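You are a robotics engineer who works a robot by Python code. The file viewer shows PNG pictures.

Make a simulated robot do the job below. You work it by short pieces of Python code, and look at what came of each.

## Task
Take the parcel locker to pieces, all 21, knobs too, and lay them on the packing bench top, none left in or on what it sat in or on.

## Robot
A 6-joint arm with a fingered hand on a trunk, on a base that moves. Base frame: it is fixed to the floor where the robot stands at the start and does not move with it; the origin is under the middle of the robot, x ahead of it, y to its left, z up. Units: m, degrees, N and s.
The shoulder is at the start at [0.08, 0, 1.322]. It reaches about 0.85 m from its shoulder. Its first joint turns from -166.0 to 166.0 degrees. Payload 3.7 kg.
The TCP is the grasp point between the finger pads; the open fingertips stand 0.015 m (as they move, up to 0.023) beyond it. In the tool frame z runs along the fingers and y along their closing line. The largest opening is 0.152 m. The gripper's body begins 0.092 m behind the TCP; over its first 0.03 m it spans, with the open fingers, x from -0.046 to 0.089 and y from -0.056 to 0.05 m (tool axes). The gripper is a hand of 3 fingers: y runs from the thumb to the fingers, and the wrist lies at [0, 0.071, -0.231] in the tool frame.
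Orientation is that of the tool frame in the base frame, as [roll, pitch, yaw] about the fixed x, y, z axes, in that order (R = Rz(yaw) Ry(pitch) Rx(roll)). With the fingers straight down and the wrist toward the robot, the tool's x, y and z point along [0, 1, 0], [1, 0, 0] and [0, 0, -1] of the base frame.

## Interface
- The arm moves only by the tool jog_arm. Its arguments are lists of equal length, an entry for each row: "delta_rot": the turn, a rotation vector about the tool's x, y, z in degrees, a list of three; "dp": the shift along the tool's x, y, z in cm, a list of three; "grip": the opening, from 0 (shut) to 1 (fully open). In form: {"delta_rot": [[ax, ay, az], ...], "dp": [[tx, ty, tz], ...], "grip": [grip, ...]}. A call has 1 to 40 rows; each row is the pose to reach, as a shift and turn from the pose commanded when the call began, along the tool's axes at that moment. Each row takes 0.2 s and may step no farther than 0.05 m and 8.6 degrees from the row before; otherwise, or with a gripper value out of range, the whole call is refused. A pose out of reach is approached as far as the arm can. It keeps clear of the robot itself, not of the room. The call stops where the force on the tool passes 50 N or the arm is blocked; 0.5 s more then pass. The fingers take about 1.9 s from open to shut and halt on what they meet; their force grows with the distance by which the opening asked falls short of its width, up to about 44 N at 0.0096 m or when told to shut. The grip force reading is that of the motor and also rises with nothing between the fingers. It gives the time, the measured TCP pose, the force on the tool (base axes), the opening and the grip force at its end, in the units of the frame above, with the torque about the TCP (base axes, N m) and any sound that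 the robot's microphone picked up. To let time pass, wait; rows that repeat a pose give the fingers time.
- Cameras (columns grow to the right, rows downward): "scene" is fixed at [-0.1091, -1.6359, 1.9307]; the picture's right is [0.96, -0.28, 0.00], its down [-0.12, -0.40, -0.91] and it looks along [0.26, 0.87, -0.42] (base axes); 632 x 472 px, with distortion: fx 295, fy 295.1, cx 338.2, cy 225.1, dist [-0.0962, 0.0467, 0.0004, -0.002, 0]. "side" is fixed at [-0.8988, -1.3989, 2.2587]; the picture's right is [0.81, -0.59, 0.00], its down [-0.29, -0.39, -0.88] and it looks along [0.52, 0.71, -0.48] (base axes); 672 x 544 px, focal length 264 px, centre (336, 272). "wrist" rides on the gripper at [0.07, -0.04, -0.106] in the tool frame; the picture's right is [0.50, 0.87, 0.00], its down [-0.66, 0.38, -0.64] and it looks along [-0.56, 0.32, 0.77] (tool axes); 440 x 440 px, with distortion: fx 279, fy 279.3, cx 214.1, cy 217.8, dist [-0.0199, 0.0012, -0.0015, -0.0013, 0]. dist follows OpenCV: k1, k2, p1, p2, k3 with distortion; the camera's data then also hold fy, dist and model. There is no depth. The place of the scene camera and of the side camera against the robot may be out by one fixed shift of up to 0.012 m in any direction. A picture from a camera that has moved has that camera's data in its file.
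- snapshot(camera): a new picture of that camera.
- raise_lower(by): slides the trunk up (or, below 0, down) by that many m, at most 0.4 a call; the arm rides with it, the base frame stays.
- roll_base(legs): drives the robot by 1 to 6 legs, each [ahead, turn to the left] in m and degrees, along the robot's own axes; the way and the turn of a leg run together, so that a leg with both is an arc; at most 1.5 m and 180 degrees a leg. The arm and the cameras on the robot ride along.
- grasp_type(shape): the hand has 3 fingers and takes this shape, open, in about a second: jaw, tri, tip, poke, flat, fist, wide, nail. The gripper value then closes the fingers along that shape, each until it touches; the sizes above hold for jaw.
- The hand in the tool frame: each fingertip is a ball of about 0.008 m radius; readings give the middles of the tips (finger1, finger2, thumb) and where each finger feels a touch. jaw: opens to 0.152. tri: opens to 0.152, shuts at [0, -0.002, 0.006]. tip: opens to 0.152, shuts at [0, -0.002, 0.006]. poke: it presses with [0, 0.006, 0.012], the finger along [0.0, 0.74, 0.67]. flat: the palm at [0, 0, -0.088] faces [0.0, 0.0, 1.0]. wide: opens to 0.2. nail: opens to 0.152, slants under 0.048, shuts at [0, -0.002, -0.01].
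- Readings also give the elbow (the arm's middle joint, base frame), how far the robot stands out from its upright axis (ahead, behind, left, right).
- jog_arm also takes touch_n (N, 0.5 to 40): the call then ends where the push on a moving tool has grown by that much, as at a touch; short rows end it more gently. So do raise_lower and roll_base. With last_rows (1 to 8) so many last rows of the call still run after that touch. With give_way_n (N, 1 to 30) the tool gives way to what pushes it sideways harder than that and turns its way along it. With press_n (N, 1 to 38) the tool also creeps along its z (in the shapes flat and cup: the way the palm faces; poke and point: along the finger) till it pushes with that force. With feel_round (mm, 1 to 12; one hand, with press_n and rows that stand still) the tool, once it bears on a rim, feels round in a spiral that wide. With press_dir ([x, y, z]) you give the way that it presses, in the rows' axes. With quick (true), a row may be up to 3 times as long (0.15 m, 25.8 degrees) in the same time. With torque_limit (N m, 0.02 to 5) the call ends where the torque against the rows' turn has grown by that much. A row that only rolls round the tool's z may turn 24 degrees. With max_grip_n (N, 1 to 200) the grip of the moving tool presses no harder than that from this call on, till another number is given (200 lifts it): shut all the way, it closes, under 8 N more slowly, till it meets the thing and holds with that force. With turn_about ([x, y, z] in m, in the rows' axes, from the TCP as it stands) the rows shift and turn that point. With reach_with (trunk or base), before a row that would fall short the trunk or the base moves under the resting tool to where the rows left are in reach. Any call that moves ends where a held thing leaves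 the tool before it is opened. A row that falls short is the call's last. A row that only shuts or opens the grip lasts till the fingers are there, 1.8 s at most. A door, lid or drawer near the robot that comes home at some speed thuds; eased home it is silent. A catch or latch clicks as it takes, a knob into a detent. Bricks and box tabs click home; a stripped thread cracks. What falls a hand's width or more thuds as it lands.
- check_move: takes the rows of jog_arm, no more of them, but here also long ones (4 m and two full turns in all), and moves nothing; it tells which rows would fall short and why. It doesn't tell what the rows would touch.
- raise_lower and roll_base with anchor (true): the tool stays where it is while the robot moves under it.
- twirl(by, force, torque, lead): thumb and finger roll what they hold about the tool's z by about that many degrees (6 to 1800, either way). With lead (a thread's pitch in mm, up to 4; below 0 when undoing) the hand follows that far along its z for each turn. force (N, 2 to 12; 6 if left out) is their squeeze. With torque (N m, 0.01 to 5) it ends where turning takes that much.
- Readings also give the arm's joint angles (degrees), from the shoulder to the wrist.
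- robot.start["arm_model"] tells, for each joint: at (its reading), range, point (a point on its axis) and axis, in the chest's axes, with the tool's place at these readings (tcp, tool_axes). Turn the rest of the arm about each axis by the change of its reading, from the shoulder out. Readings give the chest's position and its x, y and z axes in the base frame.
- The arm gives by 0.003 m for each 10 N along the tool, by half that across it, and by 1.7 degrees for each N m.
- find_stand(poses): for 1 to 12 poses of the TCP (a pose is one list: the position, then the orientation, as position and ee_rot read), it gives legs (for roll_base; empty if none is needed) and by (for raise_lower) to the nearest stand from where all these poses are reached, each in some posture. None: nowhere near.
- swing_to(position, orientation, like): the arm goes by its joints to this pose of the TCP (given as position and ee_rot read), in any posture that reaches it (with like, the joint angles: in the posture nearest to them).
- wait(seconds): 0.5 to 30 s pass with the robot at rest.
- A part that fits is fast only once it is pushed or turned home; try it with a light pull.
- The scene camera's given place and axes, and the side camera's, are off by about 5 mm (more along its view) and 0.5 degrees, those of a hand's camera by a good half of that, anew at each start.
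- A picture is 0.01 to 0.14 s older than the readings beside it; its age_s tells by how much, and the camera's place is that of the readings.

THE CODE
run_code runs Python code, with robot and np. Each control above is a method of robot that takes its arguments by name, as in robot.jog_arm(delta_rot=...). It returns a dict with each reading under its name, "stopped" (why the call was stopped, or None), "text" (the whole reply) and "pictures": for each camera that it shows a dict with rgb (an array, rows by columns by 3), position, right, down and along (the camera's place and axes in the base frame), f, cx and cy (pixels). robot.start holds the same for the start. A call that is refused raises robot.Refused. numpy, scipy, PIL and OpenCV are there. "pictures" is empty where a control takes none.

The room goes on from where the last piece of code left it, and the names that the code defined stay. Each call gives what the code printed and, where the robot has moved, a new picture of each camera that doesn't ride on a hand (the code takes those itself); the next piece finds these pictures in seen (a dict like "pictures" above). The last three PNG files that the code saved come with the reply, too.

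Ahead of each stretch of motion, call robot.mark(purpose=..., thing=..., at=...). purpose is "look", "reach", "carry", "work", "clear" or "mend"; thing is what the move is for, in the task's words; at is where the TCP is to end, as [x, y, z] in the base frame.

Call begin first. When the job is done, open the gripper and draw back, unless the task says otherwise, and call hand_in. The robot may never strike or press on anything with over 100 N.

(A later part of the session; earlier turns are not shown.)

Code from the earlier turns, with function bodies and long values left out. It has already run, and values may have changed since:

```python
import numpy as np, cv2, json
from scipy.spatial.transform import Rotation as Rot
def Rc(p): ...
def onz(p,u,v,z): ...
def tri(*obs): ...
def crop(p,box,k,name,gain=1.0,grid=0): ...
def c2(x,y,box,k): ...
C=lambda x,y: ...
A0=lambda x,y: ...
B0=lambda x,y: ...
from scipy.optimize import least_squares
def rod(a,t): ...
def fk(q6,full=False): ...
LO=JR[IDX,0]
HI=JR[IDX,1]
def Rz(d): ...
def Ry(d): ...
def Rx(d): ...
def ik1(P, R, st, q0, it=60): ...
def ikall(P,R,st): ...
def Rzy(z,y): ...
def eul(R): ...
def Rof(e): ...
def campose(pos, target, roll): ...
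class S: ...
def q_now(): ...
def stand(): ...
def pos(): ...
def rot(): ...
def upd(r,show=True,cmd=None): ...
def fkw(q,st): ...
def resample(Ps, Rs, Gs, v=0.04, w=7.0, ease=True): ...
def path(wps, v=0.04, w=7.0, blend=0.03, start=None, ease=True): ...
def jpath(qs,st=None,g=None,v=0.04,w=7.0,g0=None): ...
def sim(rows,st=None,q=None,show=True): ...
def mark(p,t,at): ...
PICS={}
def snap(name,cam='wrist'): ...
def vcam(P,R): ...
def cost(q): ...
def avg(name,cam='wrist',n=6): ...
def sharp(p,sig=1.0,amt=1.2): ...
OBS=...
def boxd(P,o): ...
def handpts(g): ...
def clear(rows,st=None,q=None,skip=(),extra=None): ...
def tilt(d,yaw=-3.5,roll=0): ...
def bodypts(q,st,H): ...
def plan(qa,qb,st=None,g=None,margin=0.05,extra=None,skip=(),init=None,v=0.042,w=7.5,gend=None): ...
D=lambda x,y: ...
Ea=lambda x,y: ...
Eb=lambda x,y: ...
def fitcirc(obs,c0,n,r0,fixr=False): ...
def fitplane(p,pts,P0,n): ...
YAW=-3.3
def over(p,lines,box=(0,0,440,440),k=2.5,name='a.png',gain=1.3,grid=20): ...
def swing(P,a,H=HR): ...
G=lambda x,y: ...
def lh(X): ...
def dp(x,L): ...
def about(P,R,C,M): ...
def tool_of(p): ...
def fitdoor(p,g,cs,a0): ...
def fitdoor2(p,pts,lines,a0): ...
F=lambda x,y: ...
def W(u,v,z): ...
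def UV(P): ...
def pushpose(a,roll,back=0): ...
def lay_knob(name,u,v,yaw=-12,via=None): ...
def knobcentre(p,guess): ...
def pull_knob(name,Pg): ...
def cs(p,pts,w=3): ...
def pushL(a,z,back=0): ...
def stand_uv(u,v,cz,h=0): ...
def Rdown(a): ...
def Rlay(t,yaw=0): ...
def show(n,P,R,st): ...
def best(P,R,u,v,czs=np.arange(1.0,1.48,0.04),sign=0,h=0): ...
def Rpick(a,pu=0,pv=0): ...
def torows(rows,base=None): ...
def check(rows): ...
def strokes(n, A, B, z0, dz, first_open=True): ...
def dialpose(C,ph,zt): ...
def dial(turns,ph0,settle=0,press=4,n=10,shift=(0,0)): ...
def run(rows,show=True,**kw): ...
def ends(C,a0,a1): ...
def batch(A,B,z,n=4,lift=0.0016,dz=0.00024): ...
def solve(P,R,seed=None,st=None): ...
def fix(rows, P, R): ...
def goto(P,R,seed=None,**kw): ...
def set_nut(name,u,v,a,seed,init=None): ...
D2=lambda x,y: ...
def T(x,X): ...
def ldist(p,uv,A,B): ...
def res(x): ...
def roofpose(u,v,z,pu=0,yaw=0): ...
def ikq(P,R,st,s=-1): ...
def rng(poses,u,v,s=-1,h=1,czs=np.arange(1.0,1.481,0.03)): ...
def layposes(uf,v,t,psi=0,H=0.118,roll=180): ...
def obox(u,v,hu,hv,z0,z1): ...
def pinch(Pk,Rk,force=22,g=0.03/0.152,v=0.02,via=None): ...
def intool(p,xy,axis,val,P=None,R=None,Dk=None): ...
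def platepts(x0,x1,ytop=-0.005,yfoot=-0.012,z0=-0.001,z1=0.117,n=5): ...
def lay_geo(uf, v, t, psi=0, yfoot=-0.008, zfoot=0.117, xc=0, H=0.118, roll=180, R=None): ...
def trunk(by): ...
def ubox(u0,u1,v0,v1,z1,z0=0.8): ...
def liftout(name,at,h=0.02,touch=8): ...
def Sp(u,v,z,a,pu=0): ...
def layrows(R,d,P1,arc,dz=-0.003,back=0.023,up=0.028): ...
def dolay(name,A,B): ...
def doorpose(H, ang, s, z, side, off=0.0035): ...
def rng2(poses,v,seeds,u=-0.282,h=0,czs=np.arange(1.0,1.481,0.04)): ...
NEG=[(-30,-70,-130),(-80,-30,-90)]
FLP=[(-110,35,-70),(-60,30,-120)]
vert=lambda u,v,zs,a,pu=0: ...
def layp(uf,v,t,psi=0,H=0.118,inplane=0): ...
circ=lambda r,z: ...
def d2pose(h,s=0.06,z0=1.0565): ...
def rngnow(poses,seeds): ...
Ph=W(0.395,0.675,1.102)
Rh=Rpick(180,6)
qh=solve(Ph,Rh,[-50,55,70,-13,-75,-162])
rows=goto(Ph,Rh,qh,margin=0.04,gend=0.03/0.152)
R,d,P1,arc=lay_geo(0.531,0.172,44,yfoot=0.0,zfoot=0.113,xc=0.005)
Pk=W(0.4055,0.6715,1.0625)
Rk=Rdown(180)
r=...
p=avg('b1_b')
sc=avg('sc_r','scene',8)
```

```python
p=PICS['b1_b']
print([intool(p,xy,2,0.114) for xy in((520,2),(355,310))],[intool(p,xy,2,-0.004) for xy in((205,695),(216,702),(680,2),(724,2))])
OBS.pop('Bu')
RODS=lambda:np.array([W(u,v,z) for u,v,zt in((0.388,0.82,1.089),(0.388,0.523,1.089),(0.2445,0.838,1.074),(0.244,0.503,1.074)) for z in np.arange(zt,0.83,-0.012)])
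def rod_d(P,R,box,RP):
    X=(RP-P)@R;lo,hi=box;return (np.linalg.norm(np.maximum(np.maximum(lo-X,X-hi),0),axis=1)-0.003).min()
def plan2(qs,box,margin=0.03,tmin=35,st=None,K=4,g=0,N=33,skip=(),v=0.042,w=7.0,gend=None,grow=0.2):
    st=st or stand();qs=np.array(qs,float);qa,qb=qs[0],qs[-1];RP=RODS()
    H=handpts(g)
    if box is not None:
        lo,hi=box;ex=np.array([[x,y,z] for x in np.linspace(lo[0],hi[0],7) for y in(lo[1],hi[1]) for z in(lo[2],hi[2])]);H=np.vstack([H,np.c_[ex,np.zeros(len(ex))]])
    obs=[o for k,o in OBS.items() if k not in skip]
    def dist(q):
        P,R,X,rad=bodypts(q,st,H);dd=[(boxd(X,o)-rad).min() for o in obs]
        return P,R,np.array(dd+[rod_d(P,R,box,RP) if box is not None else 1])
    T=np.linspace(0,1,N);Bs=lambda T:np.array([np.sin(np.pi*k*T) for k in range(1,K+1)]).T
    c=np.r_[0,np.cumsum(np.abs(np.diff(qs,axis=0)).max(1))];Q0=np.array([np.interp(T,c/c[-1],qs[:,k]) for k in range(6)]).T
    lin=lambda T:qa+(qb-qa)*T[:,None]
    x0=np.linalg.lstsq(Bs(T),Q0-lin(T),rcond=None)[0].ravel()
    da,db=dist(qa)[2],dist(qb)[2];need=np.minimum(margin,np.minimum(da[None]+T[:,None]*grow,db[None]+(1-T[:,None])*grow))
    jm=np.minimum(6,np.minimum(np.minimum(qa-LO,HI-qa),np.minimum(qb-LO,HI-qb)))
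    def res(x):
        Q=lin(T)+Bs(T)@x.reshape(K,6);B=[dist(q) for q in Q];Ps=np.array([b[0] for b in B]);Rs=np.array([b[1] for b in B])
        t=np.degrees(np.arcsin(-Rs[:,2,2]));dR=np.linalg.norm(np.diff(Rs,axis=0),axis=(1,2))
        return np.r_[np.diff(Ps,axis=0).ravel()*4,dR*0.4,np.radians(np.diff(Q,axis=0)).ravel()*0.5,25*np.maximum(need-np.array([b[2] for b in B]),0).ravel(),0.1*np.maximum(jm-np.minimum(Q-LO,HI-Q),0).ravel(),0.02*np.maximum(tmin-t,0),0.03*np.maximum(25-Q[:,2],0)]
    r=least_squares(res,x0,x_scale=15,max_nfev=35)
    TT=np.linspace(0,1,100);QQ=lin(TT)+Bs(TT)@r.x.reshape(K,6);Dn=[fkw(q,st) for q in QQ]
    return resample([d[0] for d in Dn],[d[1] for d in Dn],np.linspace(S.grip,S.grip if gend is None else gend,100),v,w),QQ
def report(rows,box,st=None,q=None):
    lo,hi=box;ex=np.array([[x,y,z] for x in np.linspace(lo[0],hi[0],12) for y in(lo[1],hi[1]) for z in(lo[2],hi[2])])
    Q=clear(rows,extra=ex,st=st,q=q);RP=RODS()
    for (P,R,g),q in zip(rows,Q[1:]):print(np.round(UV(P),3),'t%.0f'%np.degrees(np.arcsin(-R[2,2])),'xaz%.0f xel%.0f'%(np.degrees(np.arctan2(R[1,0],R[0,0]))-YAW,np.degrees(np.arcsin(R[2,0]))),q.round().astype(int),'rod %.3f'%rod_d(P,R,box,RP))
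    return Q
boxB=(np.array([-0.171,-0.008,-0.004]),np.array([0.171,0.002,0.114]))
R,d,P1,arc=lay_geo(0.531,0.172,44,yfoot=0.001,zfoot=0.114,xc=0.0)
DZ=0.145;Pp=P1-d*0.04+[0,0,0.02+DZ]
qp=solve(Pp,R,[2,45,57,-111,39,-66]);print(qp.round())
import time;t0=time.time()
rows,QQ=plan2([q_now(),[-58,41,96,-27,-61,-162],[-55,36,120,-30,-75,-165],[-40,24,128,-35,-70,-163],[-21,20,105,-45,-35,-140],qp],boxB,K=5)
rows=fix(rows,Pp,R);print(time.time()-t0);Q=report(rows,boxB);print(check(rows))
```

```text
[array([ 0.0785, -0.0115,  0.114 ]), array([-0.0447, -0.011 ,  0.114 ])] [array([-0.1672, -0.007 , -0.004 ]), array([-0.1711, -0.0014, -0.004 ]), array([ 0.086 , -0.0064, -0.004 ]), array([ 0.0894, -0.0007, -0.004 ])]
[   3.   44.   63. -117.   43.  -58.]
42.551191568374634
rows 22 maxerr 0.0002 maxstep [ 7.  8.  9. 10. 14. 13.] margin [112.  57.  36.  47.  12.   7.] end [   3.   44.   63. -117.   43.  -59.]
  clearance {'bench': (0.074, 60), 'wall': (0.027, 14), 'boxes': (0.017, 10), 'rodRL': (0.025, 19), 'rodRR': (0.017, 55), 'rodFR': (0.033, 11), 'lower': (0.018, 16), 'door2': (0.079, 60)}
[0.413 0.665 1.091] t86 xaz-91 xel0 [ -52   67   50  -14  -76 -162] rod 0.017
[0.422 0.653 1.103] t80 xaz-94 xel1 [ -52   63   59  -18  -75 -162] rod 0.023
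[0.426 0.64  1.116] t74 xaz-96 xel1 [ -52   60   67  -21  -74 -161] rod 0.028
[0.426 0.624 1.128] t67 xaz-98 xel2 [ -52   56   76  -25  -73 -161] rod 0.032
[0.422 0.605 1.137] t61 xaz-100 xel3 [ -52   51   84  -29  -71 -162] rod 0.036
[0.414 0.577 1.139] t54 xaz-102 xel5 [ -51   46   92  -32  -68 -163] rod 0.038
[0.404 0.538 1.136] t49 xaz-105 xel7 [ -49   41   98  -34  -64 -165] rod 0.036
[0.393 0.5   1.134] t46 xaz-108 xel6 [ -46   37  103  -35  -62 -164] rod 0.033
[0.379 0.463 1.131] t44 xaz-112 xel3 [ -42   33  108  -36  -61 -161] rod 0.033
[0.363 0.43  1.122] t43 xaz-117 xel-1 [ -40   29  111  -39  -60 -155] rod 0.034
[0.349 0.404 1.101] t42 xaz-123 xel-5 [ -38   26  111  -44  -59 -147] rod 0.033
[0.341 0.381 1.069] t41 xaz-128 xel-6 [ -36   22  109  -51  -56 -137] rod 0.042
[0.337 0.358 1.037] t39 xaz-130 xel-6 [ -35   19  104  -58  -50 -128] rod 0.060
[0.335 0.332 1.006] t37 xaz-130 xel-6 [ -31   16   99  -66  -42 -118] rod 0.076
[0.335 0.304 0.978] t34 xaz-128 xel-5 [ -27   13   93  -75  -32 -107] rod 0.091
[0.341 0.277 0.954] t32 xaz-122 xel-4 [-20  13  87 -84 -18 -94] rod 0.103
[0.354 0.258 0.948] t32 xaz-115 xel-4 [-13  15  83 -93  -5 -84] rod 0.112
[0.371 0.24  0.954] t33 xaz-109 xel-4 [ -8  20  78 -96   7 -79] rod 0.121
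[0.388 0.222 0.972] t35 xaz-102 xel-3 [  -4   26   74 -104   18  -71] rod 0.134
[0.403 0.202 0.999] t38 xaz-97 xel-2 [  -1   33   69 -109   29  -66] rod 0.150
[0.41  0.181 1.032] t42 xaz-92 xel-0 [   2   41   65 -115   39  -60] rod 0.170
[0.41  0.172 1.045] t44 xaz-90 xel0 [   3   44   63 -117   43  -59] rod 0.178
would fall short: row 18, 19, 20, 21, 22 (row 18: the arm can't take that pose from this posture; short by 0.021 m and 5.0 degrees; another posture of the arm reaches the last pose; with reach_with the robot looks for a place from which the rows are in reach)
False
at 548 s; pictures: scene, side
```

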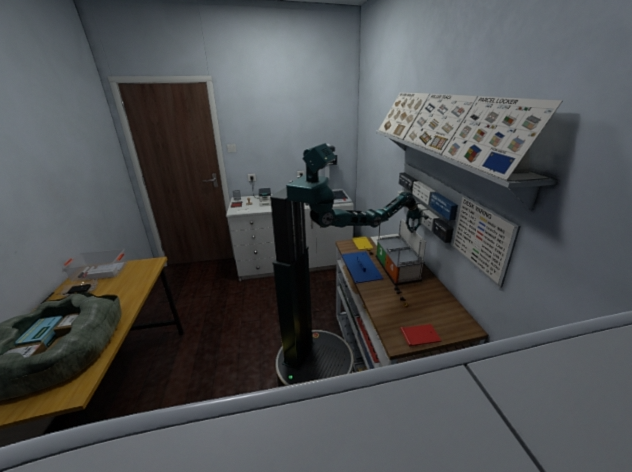

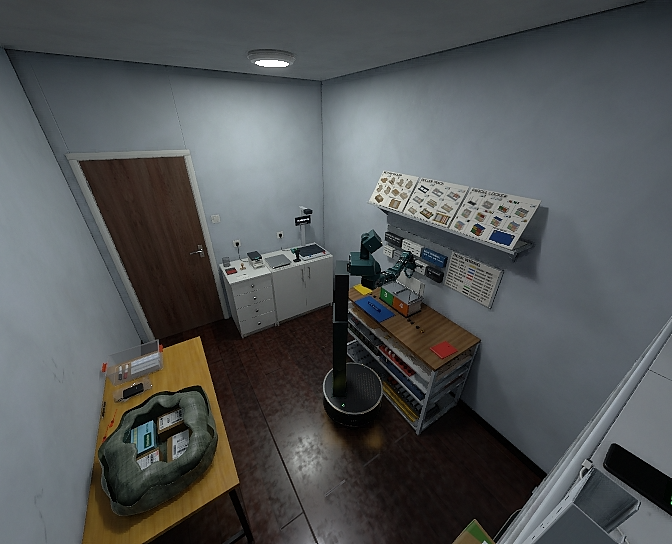

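```python
def jlin(qa,qb,st=None,n=12,g=0): 
    st=st or stand();return [fkw(qa+(qb-qa)*t,st)+(g,) for t in np.linspace(0,1,n+1)[1:]]
wps=[(W(0.405,0.668,1.125),tilt(62,YAW,180),0),(W(0.355,0.645,1.18),tilt(50,YAW-4,180)),(W(0.30,0.57,1.205),tilt(48,YAW-14,180)),(W(0.27,0.40,1.15),tilt(50,YAW-36,180)),(W(0.28,0.30,1.04),tilt(52,YAW-45,180))]
rows=path(wps,blend=0.05,v=0.04,w=6)
Q=report(rows,boxB);print(check(rows))
J=jlin(Q[-1],qp);Q2=report(J,boxB,q=Q[-1])
print(Rot.from_matrix(R).as_euler('xyz',degrees=True))
```

```text
rows 19 maxerr 0.0001 maxstep [ 4.  5. 11.  4.  5.  4.] margin [106.  58.  18. 124.  29.   2.] end [ -26.   20.  114.  -40.  -65. -151.]
  clearance {'wall': (0.089, 10), 'boxes': (0.022, 10), 'rodRL': (0.013, 19), 'rodRR': (0.005, 24), 'rodFR': (0.092, 3), 'lower': (0.018, 16)}
[0.405 0.671 1.089] t87 xaz-90 xel0 [ -52   66   53  -13  -77 -163] rod 0.012
[0.405 0.67  1.098] t81 xaz-90 xel0 [ -53   61   64  -15  -78 -164] rod 0.014
[0.405 0.67  1.106] t75 xaz-90 xel0 [ -54   57   72  -17  -77 -164] rod 0.016
[0.404 0.669 1.115] t69 xaz-90 xel0 [ -55   53   79  -18  -75 -165] rod 0.019
[0.4   0.666 1.126] t64 xaz-90 xel0 [ -55   50   87  -21  -73 -165] rod 0.022
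[0.388 0.66  1.143] t58 xaz-91 xel0 [ -56   46   95  -24  -73 -165] rod 0.021
[0.366 0.649 1.168] t53 xaz-93 xel0 [ -58   43  105  -27  -74 -166] rod 0.019
[0.342 0.626 1.186] t50 xaz-97 xel0 [ -58   41  114  -31  -78 -167] rod 0.013
[0.32  0.597 1.196] t49 xaz-100 xel0 [ -57   40  120  -33  -82 -169] rod 0.018
[0.302 0.563 1.198] t48 xaz-105 xel-0 [ -55   38  125  -36  -85 -170] rod 0.027
[0.293 0.527 1.191] t49 xaz-110 xel-0 [ -52   36  128  -38  -86 -170] rod 0.020
[0.286 0.491 1.18 ] t49 xaz-114 xel-0 [ -49   34  129  -39  -86 -169] rod 0.004
[0.28  0.456 1.168] t49 xaz-119 xel-0 [ -45   32  129  -40  -85 -168] rod -0.001
[0.274 0.421 1.154] t50 xaz-123 xel-0 [ -41   30  129  -40  -84 -167] rod 0.008
[0.272 0.389 1.134] t50 xaz-127 xel-0 [ -37   28  127  -40  -81 -164] rod 0.015
[0.274 0.361 1.107] t51 xaz-129 xel-0 [ -34   25  124  -40  -77 -161] rod 0.031
[0.276 0.336 1.079] t51 xaz-132 xel-0 [ -31   23  120  -40  -72 -157] rod 0.054
[0.279 0.31  1.051] t52 xaz-134 xel-0 [ -27   21  116  -40  -67 -153] rod 0.084
[0.28 0.3  1.04] t52 xaz-135 xel-0 [ -26   20  114  -40  -65 -151] rod 0.097
True
rows 12 maxerr 0.0002 maxstep [2. 2. 4. 8. 9. 9.] margin [140.  80.  38.  47.  12.  28.] end [   3.   44.   63. -117.   43.  -58.]
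  clearance {'wall': (-0.046, 14), 'boxes': (-0.008, 13), 'rodFR': (0.108, 12)}
[0.303 0.265 1.069] t43 xaz-138 xel-3 [ -24   22  109  -47  -56 -144] rod 0.143
[0.324 0.234 1.1  ] t34 xaz-139 xel-6 [ -21   24  105  -53  -47 -136] rod 0.182
[0.343 0.211 1.13 ] t27 xaz-137 xel-7 [ -19   26  101  -60  -38 -128] rod 0.213
[0.361 0.194 1.155] t20 xaz-134 xel-7 [ -16   28   97  -66  -29 -121] rod 0.234
[0.379 0.184 1.174] t15 xaz-129 xel-5 [ -14   30   93  -72  -20 -113] rod 0.243
[0.398 0.18  1.185] t12 xaz-124 xel-2 [ -11   32   88  -78  -11 -105] rod 0.243
[0.415 0.178 1.184] t12 xaz-118 xel1 [  -9   34   84  -83   -2 -100] rod 0.234
[0.429 0.178 1.173] t14 xaz-112 xel4 [ -6  36  80 -91   7 -90] rod 0.219
[0.437 0.179 1.151] t19 xaz-105 xel6 [ -4  38  76 -98  16 -82] rod 0.203
[0.438 0.178 1.121] t26 xaz-99 xel6 [  -2   40   72 -104   25  -74] rod 0.188
[0.429 0.176 1.084] t34 xaz-94 xel4 [   1   42   68 -110   34  -66] rod 0.180
[0.41  0.172 1.045] t44 xaz-90 xel0 [   3   44   63 -117   43  -58] rod 0.178
[-134.     0.   -93.3]
at 548 s; pictures: scene, side
```

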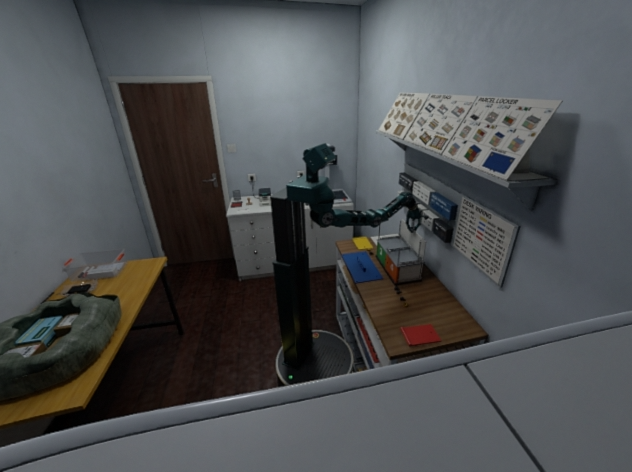

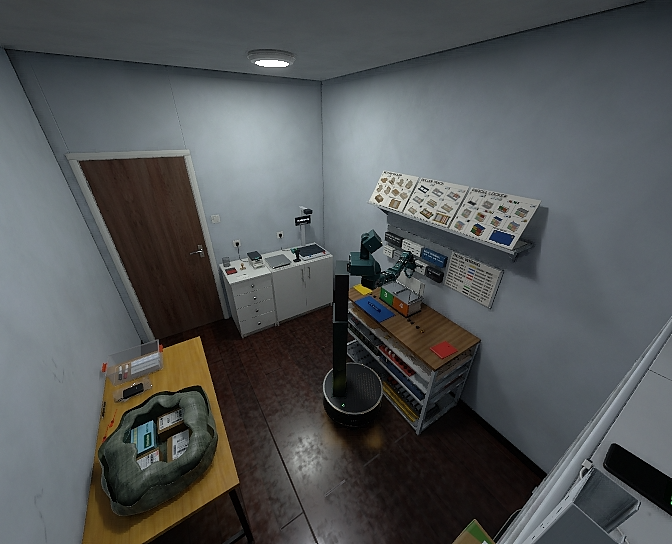

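```python
DZ=0.13;Pp=P1-d*0.04+[0,0,0.02+DZ];qp=solve(Pp,R,qp)
sv=dict(OBS)
OBS['wall']=ubox(0.538,0.75,-1,2,3,0);OBS['boxes']=ubox(0.48,0.56,0.31,1.1,1.45,1.092)
rows,QQ=plan2(np.vstack([QQ[:90:8],qp]),boxB,K=5,tmin=31,margin=0.03)
OBS.update(sv)
rows=fix(rows,Pp,R);Q=report(rows,boxB)
print(robot.check_move(**torows(rows))['text'].split('\n')[0])
sc=PICS['sc_r']
over(sc,[[W(0.483,0.33,1.10),W(0.483,0.97,1.10)],[W(0.483,0.33,1.10),W(0.55,0.33,1.10)],[W(0.55,0,0.8),W(0.55,1.15,0.8)]],box=(390,170,480,290),k=8,name='a.png',gain=1.8,grid=10)
```

```text
rows 19 maxerr 0.0002 maxstep [ 7.  8. 10. 13. 15. 14.] margin [112.  57.  33.  50.  13.   9.] end [   3.   44.   61. -114.   42.  -62.]
  clearance {'bench': (0.109, 60), 'wall': (0.038, 14), 'boxes': (0.017, 10), 'rodRL': (0.026, 15), 'rodRR': (0.017, 55), 'rodFR': (0.067, 11), 'lower': (0.021, 16)}
[0.413 0.662 1.093] t86 xaz-91 xel0 [ -52   67   51  -13  -76 -163] rod 0.017
[0.421 0.644 1.108] t80 xaz-94 xel-0 [ -51   63   61  -16  -76 -162] rod 0.023
[0.425 0.622 1.123] t74 xaz-96 xel-1 [ -50   59   71  -18  -76 -162] rod 0.028
[0.423 0.594 1.135] t68 xaz-99 xel-2 [ -48   55   81  -20  -76 -162] rod 0.033
[0.415 0.557 1.142] t62 xaz-102 xel-3 [ -45   49   91  -21  -75 -163] rod 0.036
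[0.404 0.519 1.141] t57 xaz-104 xel-3 [ -42   44   99  -21  -73 -163] rod 0.037
[0.391 0.482 1.133] t53 xaz-106 xel-4 [ -39   39  105  -21  -70 -163] rod 0.035
[0.377 0.446 1.122] t50 xaz-110 xel-6 [ -36   34  109  -22  -66 -161] rod 0.033
[0.361 0.412 1.107] t46 xaz-114 xel-7 [ -33   28  113  -26  -61 -157] rod 0.033
[0.346 0.38  1.088] t42 xaz-119 xel-9 [ -31   22  114  -32  -53 -150] rod 0.032
[0.337 0.352 1.062] t38 xaz-121 xel-8 [ -29   17  111  -40  -44 -141] rod 0.038
[0.335 0.328 1.029] t34 xaz-121 xel-6 [ -26   13  106  -49  -33 -132] rod 0.054
[0.338 0.306 0.996] t32 xaz-119 xel-3 [ -22   11   98  -58  -20 -123] rod 0.068
[0.347 0.279 0.971] t30 xaz-113 xel-1 [ -15   12   90  -71   -5 -109] rod 0.085
[0.362 0.25  0.968] t30 xaz-107 xel0 [ -8  17  82 -81   9 -98] rod 0.106
[0.379 0.222 0.98 ] t32 xaz-100 xel1 [ -3  24  76 -94  21 -84] rod 0.131
[0.395 0.197 1.   ] t36 xaz-95 xel1 [   1   32   70 -103   30  -74] rod 0.153
[0.407 0.178 1.021] t42 xaz-91 xel0 [   3   41   64 -111   39  -65] rod 0.172
[0.41  0.172 1.03 ] t44 xaz-90 xel0 [   3   44   61 -114   42  -62] rod 0.178
would fall short: row 15, 16, 17, 18, 19 (row 15: the arm can't take that pose from this posture; short by 0.026 m and 5.0 degrees; another posture of the arm reaches the last pose; with reach_with the robot looks for a place from which the rows are in reach)
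at 548 s; pictures: scene, side, a.png
```

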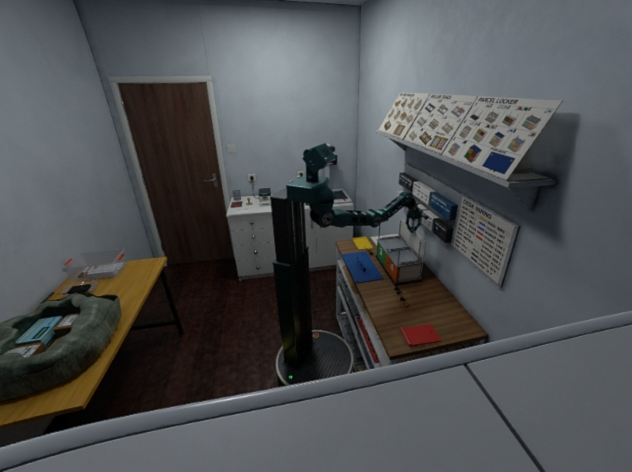

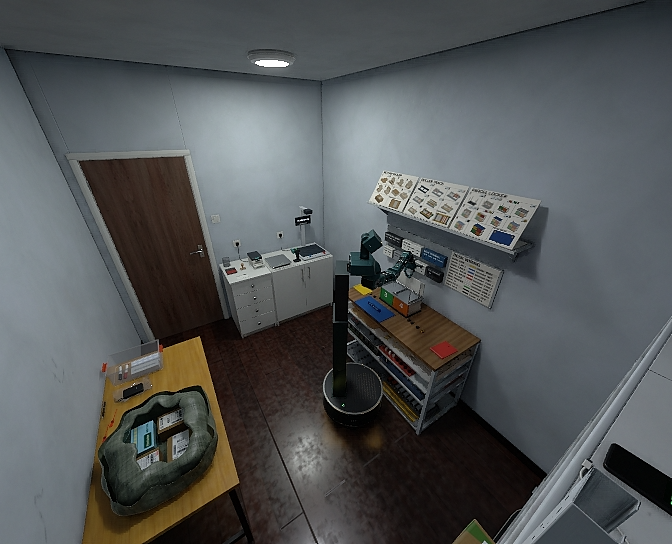

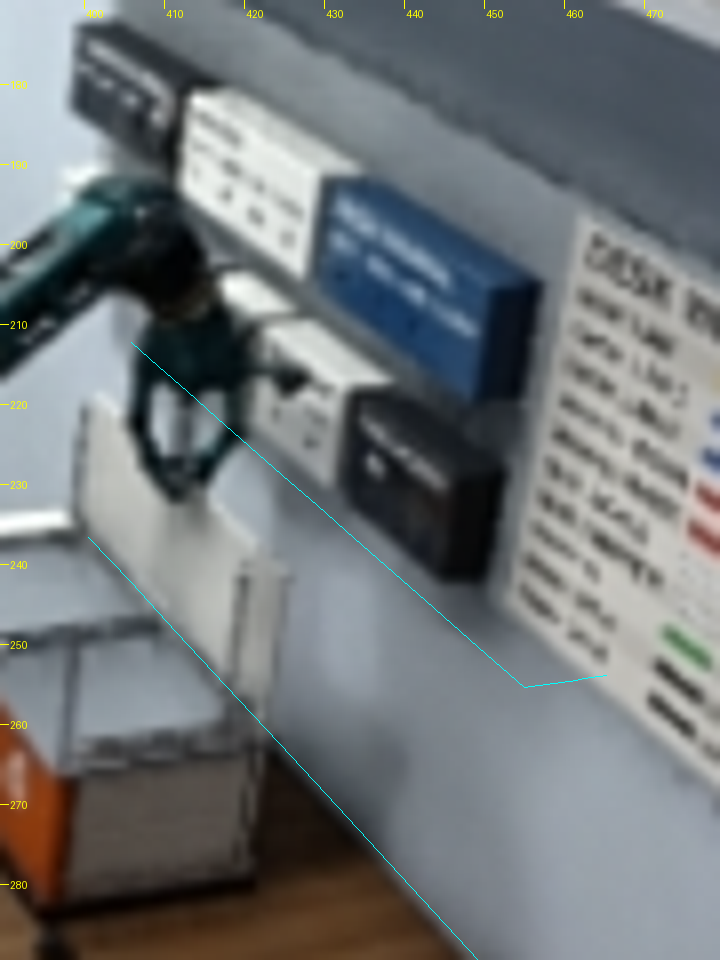

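```python
rowsB,QB=rows,Q
for k in(13,):
    J=jlin(QB[k],qp,n=8);report(J,boxB,q=QB[k])
part=rowsB[:13]
a,b=part[-2],part[-1];part=part[:-1]+path([b],start=a,v=0.03,w=4,ease=False)
if check(part):
    r=run(part);print(r['fingertips'])
    p=avg('b1_c');over(p,[],name='a.png',k=2)
    sc=avg('sc_r','scene',8);crop(sc,(370,220,490,340),7,'b.png',1.6,10)
```

```text
rows 8 maxerr 0.0002 maxstep [3. 4. 5. 8. 8. 9.] margin [145.  80.  53.  50.  13.  57.] end [   3.   44.   61. -114.   42.  -62.]
  clearance {'wall': (-0.016, 14), 'boxes': (0.038, 13), 'rodRR': (0.088, 15), 'rodFR': (0.096, 12), 'lower': (0.09, 15)}
[0.364 0.286 1.023] t26 xaz-116 xel-3 [ -19   15   94  -65  -12 -115] rod 0.091
[0.386 0.27  1.044] t23 xaz-113 xel-2 [ -16   20   89  -71   -5 -108] rod 0.108
[0.405 0.256 1.058] t22 xaz-108 xel0 [ -12   24   84  -77    3 -102] rod 0.120
[0.42  0.243 1.065] t22 xaz-104 xel2 [ -9  28  80 -86  11 -93] rod 0.130
[0.429 0.228 1.064] t25 xaz-100 xel3 [ -6  32  75 -93  18 -85] rod 0.139
[0.431 0.212 1.057] t30 xaz-96 xel3 [  -3   36   70 -100   26  -77] rod 0.148
[0.425 0.193 1.045] t36 xaz-92 xel2 [   0   40   66 -107   34  -70] rod 0.161
[0.41  0.172 1.03 ] t44 xaz-90 xel0 [   3   44   61 -114   42  -62] rod 0.178
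t 550.9 P [0.7585, -0.5051, 0.9945] rpy [-121.7, 3.8, -122.1] F [0.5, 0.0, -1.5] M [0.02, 0.06, 0.02] w 0.0089 ff 36.0 q [ -22.4   10.5   99.6  -57.5  -20.6 -123. ] cz 1.3289
   > touch: [-, -, [-0.0002, -0.0086, 0.0057]]
   > joints allow a turn about the tool's z of: [330.0, 0.0]
[[0.005, 0.0027, 0.0055], [-0.0052, 0.0026, 0.0034], [0.0002, -0.0134, 0.0058]]
at 551 s; pictures: scene, side, a.png, b.png
```

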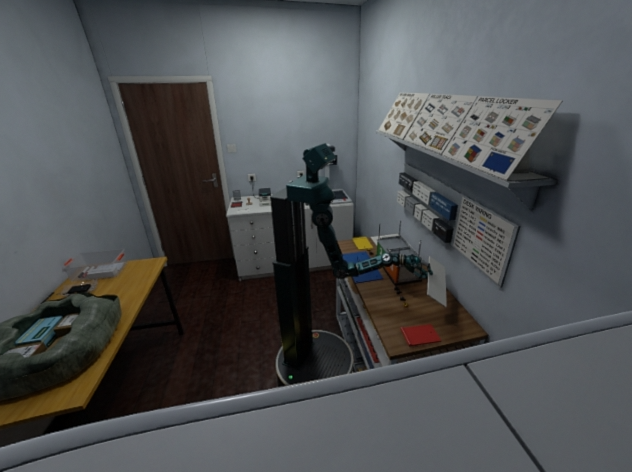

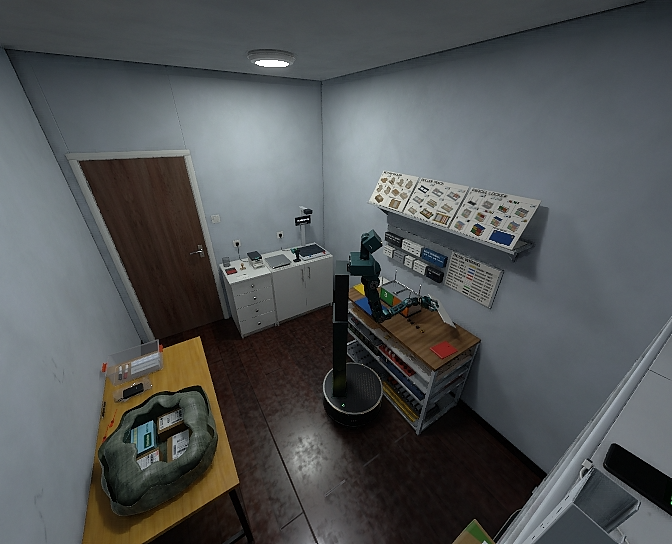

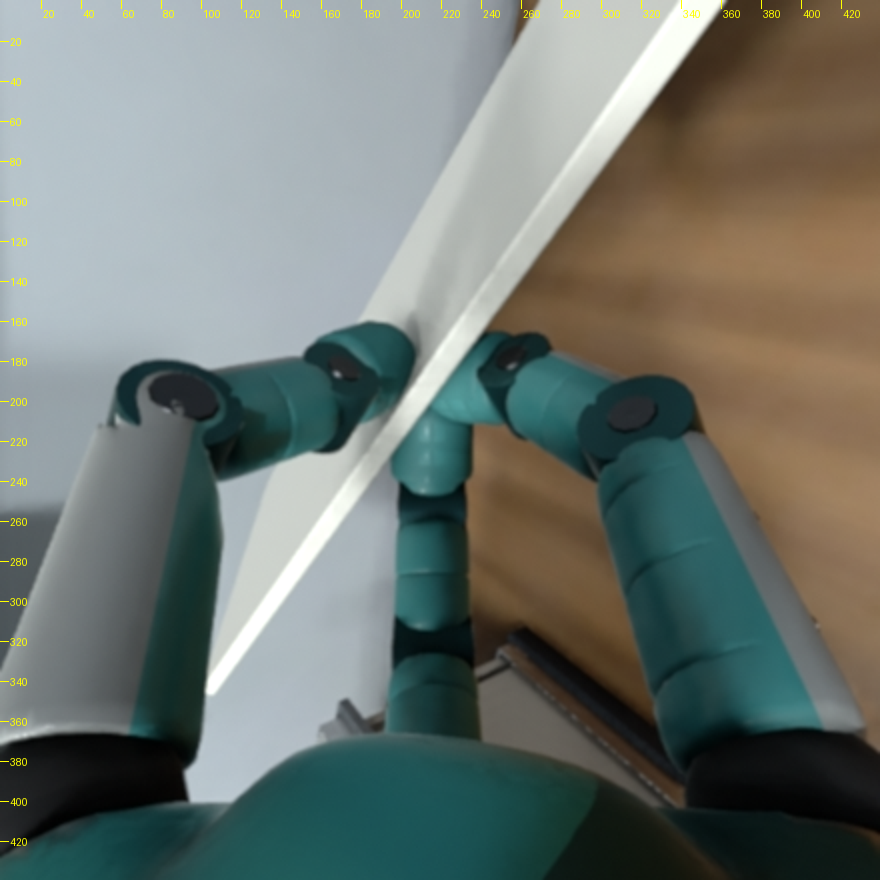

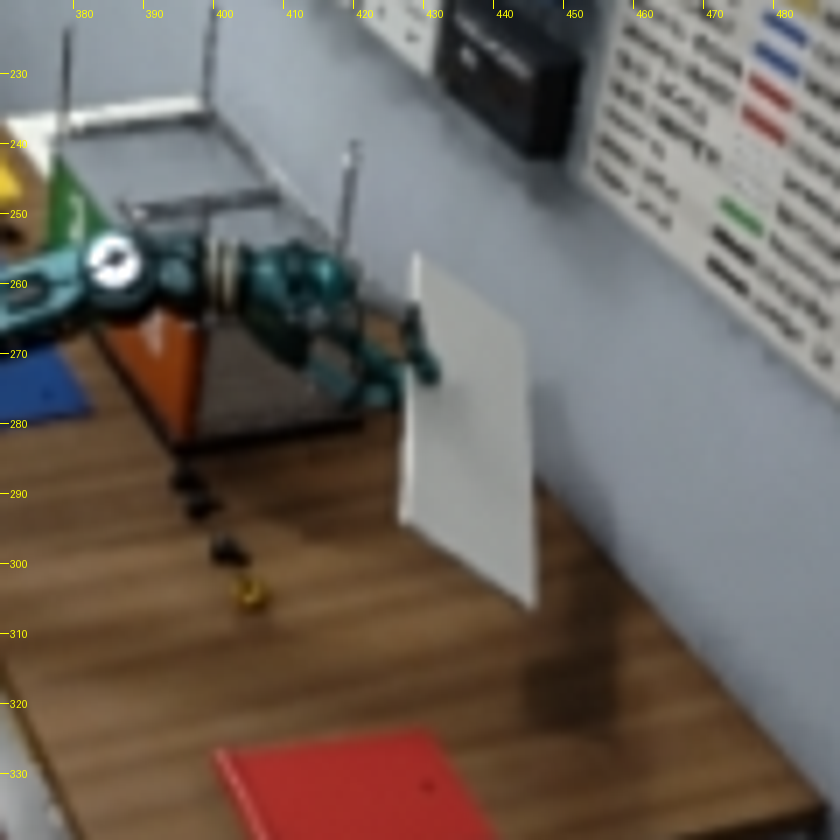

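```python
def like(q): return [float(q[0]),float(q[1]),0.0]+[float(x) for x in q[2:]]
def swingto(P,R,q):
    r=robot.swing_to(position=[float(x) for x in P],orientation=Rot.from_matrix(R).as_euler('xyz',degrees=True).tolist(),like=like(q))
    return upd(r,cmd=(np.array(P),R))
qt=np.array([-7,18,82,-86,14,-93.]);Pt,Rt=fkw(qt,stand())
J=jlin(q_now(),qt,n=6);report(J,boxB)
lo,hi=boxB;cor=np.array([[x,0,z] for x in(lo[0],hi[0]) for z in(lo[2],hi[2])])
umax=max(UV(X)[0] for P,R_,g in J for X in P+cor@R_.T);print(umax)
if umax<0.525:
    r=swingto(Pt,Rt,qt);print(r['text'],S.cmd[0]-pos())
    p=avg('b1_d');over(p,[],name='a.png',k=2)
```

```text
rows 6 maxerr 0.0002 maxstep [3. 1. 3. 6. 6. 6.] margin [144.  78.  50.  78.  41.  54.] end [ -7.  18.  82. -86.  14. -93.]
  clearance {'bench': (0.113, 16), 'wall': (0.029, 14), 'boxes': (0.1, 13), 'rodRR': (0.072, 15), 'rodFR': (0.097, 11), 'lower': (0.067, 15)}
[0.343 0.296 1.002] t29 xaz-117 xel-3 [ -20   12   97  -62  -15 -118] rod 0.075
[0.351 0.285 1.005] t27 xaz-115 xel-2 [ -17   13   94  -67   -9 -113] rod 0.084
[0.358 0.275 1.003] t26 xaz-112 xel-1 [ -15   14   91  -70   -3 -109] rod 0.091
[0.363 0.266 0.998] t26 xaz-109 xel0 [ -12   15   88  -74    2 -105] rod 0.095
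[0.366 0.259 0.988] t27 xaz-106 xel1 [-10  17  85 -81   8 -99] rod 0.098
[0.367 0.252 0.975] t29 xaz-103 xel2 [ -7  18  82 -86  14 -93] rod 0.101
0.5180799853473891
Traceback (most recent call last):
  File "code147", line 10, in <module>
    r=swingto(Pt,Rt,qt);print(r['text'],S.cmd[0]-pos())
  File "code147", line 3, in swingto
    r=robot.swing_to(position=[float(x) for x in P],orientation=Rot.from_matrix(R).as_euler('xyz',degrees=True).tolist(),like=like(q))
Refused: it found no way there; nothing moved
at 551 s; pictures: scene, side
```

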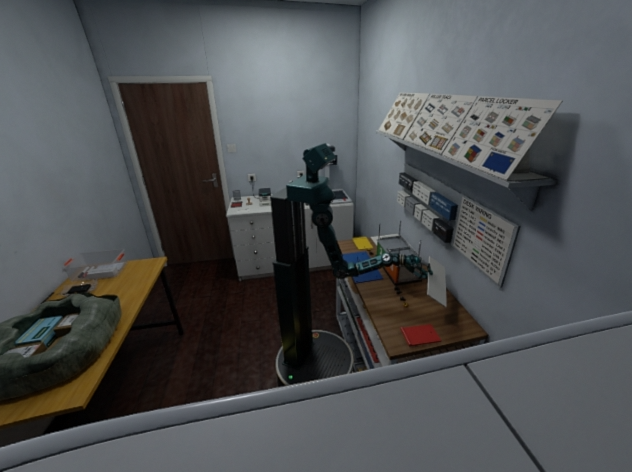

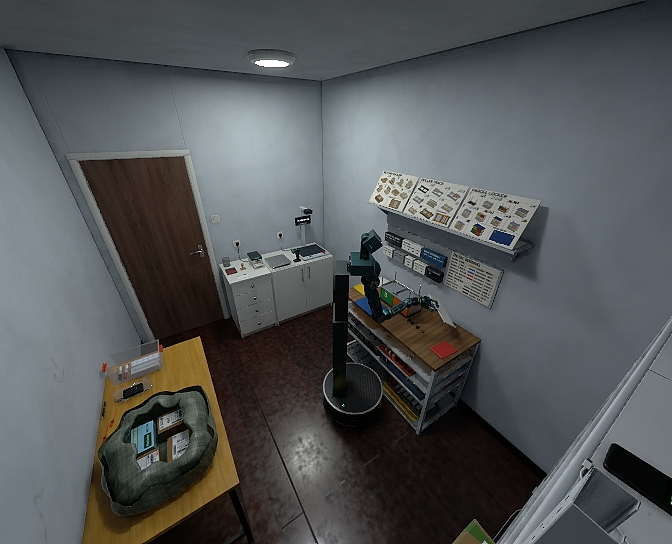

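```python
print(robot.start['arm_model'])
q0=q_now()
def probe(qs):
    rows=[fkw(np.array(q,float),stand())+(0,) for q in qs]
    r=robot.check_move(**torows(rows));return r
for q5s in([-12,-6,-2],[-12,-6,-2,2],[-12,-6,-2,2,5],[-12,-6,-2,2,5,8,12,16,20],[-12,12],[-12,-4,25]):
    r=probe([np.r_[q0[:4],x,q0[5]] for x in q5s]);print(q5s,r['text'][:330])
print(r.keys())
```

```text
{'at': [53.7, 70.0, 0.0, 23.22, -34.89, -115.17, -62.69], 'range': [[-164.0, 164.0], [-66.0, 124.0], [0.0, 0.0], [2.0, 147.0], [-164.0, 164.0], [-115.0, 55.0], [-172.0, 172.0]], 'point': [[0.08, 0.0003, 0.0983], [0.08, 0.0002, 0.0001], [0.1369, -0.0773, -0.035], [0.2769, -0.2679, -0.0837], [0.3276, -0.3369, -0.114], [0.4328, -0.4801, -0.104], [0.3877, -0.48, -0.1575]], 'axis': [[0.0, -0.0002, -1.0], [-0.806, -0.592, 0.0001], [0.0, 0.0, 0.0], [-0.806, -0.592, 0.0001], [0.5911, -0.8047, 0.0562], [-0.6801, -0.4596, 0.5712], [-0.6439, 0.002, -0.7651]], 'slides': [False, False, False, False, False, False, False], 'tcp': [0.3617, -0.4796, -0.3345], 'tool_axes': [[0.0006, 1.0, 0.0021], [1.0, -0.0006, -0.0015], [-0.0015, 0.0021, -1.0]]}
[-12, -6, -2] every row is in reach
fingertips at the last pose, as now bent (base frame): [[0.787, -0.455, 1.034], [0.788, -0.445, 1.035], [0.794, -0.452, 1.049]]
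[-12, -6, -2, 2] every row is in reach
fingertips at the last pose, as now bent (base frame): [[0.792, -0.442, 1.044], [0.792, -0.432, 1.044], [0.798, -0.438, 1.059]]
[-12, -6, -2, 2, 5] every row is in reach
fingertips at the last pose, as now bent (base frame): [[0.794, -0.432, 1.051], [0.794, -0.422, 1.051], [0.8, -0.428, 1.066]]
[-12, -6, -2, 2, 5, 8, 12, 16, 20] every row is in reach
fingertips at the last pose, as now bent (base frame): [[0.798, -0.381, 1.082], [0.796, -0.371, 1.081], [0.801, -0.374, 1.097]]
[-12, 12] every row is in reach
fingertips at the last pose, as now bent (base frame): [[0.798, -0.409, 1.066], [0.797, -0.399, 1.066], [0.802, -0.403, 1.081]]
[-12, -4, 25] every row is in reach
fingertips at the last pose, as now bent (base frame): [[0.797, -0.363, 1.091], [0.794, -0.353, 1.09], [0.798, -0.355, 1.106]]
dict_keys(['stopped', 'text', 'every row is in reach', 'fingertips at the last pose, as now bent (base frame)', 'pictures'])
at 551 s; pictures: scene, side
```

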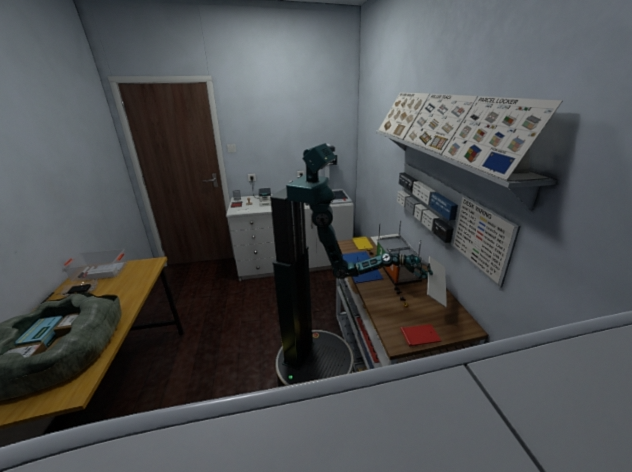

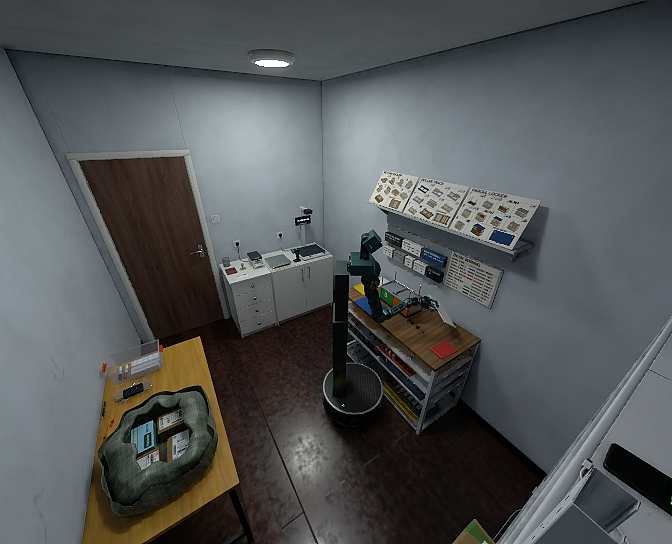

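```python
def trypath(qs,Pe,Re,box=boxB,show=True):
    rows=fix(jpath([q_now()]+[np.array(q,float) for q in qs],v=0.035,w=6),Pe,Re)
    if show:report(rows,box)
    print(robot.check_move(**torows(rows))['text'].split('\n')[0]);return rows
rows=trypath([[-17,9,94,-60,-9,-120],[-8,10,86,-60,9,-120],[-2,19,76,-80,21,-99],[2,32,68,-100,32,-77],qp],Pp,R)
rows2=trypath([[-17,11,94,-75,-10,-105],[-8,15,85,-75,10,-105],[-2,23,76,-90,22,-88],[2,34,68,-103,33,-73],qp],Pp,R)
```

```text
rows 9 maxerr 0.0002 maxstep [ 7.  7.  7. 13. 13. 14.] margin [144.  76.  51.  50.  13.  51.] end [   3.   44.   61. -114.   42.  -62.]
  clearance {'bench': (0.074, 16), 'wall': (0.047, 14), 'boxes': (0.093, 13), 'rodRR': (0.069, 15), 'rodFR': (0.098, 11), 'lower': (0.05, 15), 'door2': (0.099, 60)}
[0.334 0.298 0.98 ] t32 xaz-117 xel-2 [ -20   10   96  -59  -15 -121] rod 0.071
[0.33  0.28  0.956] t31 xaz-113 xel-1 [ -15   10   91  -61   -5 -119] rod 0.081
[0.327 0.256 0.941] t30 xaz-109 xel1 [  -8   11   86  -59    8 -121] rod 0.101
[0.342 0.235 0.938] t30 xaz-104 xel2 [  -4   16   79  -71   17 -109] rod 0.119
[0.363 0.217 0.951] t33 xaz-100 xel1 [ -1  22  73 -84  24 -95] rod 0.134
[0.379 0.201 0.971] t35 xaz-97 xel1 [  1  28  70 -93  28 -85] rod 0.149
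[0.394 0.187 0.994] t38 xaz-94 xel1 [   2   34   66 -102   33  -75] rod 0.162
[0.406 0.176 1.02 ] t42 xaz-91 xel0 [   3   41   62 -111   39  -66] rod 0.174
[0.41  0.172 1.03 ] t44 xaz-90 xel0 [   3   44   61 -114   42  -62] rod 0.178
every row is in reach
rows 8 maxerr 0.0002 maxstep [ 5.  7.  7. 14. 12. 14.] margin [145.  77.  51.  50.  13.  63.] end [   3.   44.   61. -114.   42.  -62.]
  clearance {'bench': (0.109, 16), 'wall': (0.036, 14), 'boxes': (0.093, 13), 'rodRR': (0.084, 15), 'rodFR': (0.102, 11), 'lower': (0.07, 15)}
[0.339 0.287 0.999] t28 xaz-119 xel-3 [ -19   11   96  -71  -15 -109] rod 0.086
[0.345 0.268 0.982] t28 xaz-114 xel-1 [ -14   13   90  -78   -4 -102] rod 0.096
[0.353 0.254 0.977] t28 xaz-108 xel2 [  -9   15   86  -74    7 -107] rod 0.103
[0.367 0.23  0.973] t29 xaz-103 xel2 [ -4  20  79 -82  18 -97] rod 0.123
[0.382 0.209 0.981] t33 xaz-98 xel1 [  0  27  73 -94  26 -84] rod 0.142
[0.397 0.189 1.003] t37 xaz-94 xel0 [   2   34   68 -102   33  -74] rod 0.161
[0.407 0.176 1.023] t42 xaz-91 xel0 [   3   41   63 -111   39  -65] rod 0.174
[0.41  0.172 1.03 ] t44 xaz-90 xel0 [   3   44   61 -114   42  -62] rod 0.178
every row is in reach
at 551 s; pictures: scene, side
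```

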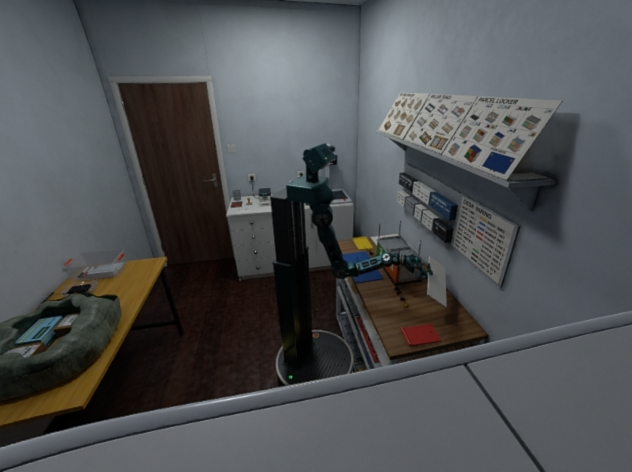

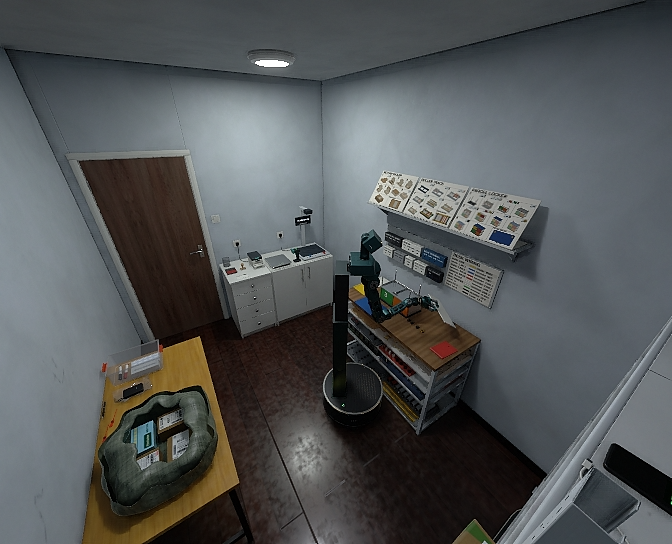

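```python
r=run(rows2);print(r['fingertips'])
if not r['stopped'] and r['width']>0.004 and q_now()[4]>30:
    r=trunk(-DZ);print(r['fingertips'],S.cmd[0]-pos())
p=avg('b1_e');over(p,[[W(0.531,0.0,0.8),W(0.531,0.343,0.8)],[W(0.544,0,0.8),W(0.544,0.6,0.8)]],name='a.png',k=2)
sc=avg('sc_r','scene',8);crop(sc,(380,250,500,360),7,'b.png',1.6,10)
```

```text
t 553.0 P [0.822, -0.6432, 1.0289] rpy [-134.0, 0.0, -93.0] F [0.2, 0.8, -1.7] M [-0.02, 0.08, 0.0] w 0.009 ff 35.7 q [   3.3   42.3   64.  -115.3   42.4  -60.6] cz 1.3289
   > touch: [-, -, [0.0, -0.0081, 0.0049]]
   > joints allow a turn about the tool's z of: [40.0, -20.0]
[[0.005, 0.0027, 0.0055], [-0.0052, 0.0026, 0.0034], [0.0002, -0.0134, 0.0058]]
t 555.1 P [0.8208, -0.6433, 0.9004] rpy [-133.9, -0.2, -93.1] F [0.3, 0.2, -1.7] M [0.02, 0.09, 0.0] w 0.009 ff 35.3 q [   3.3   42.4   64.4 -115.6   42.5  -60.1] cz 1.1964
   > touch: [-, -, [0.0, -0.0087, 0.0044]]
[[0.005, 0.0027, 0.0055], [-0.0052, 0.0026, 0.0034], [0.0002, -0.0134, 0.0058]] [ 0.0041 -0.0006 -0.0025]
at 555 s; pictures: scene, side, a.png, b.png
```

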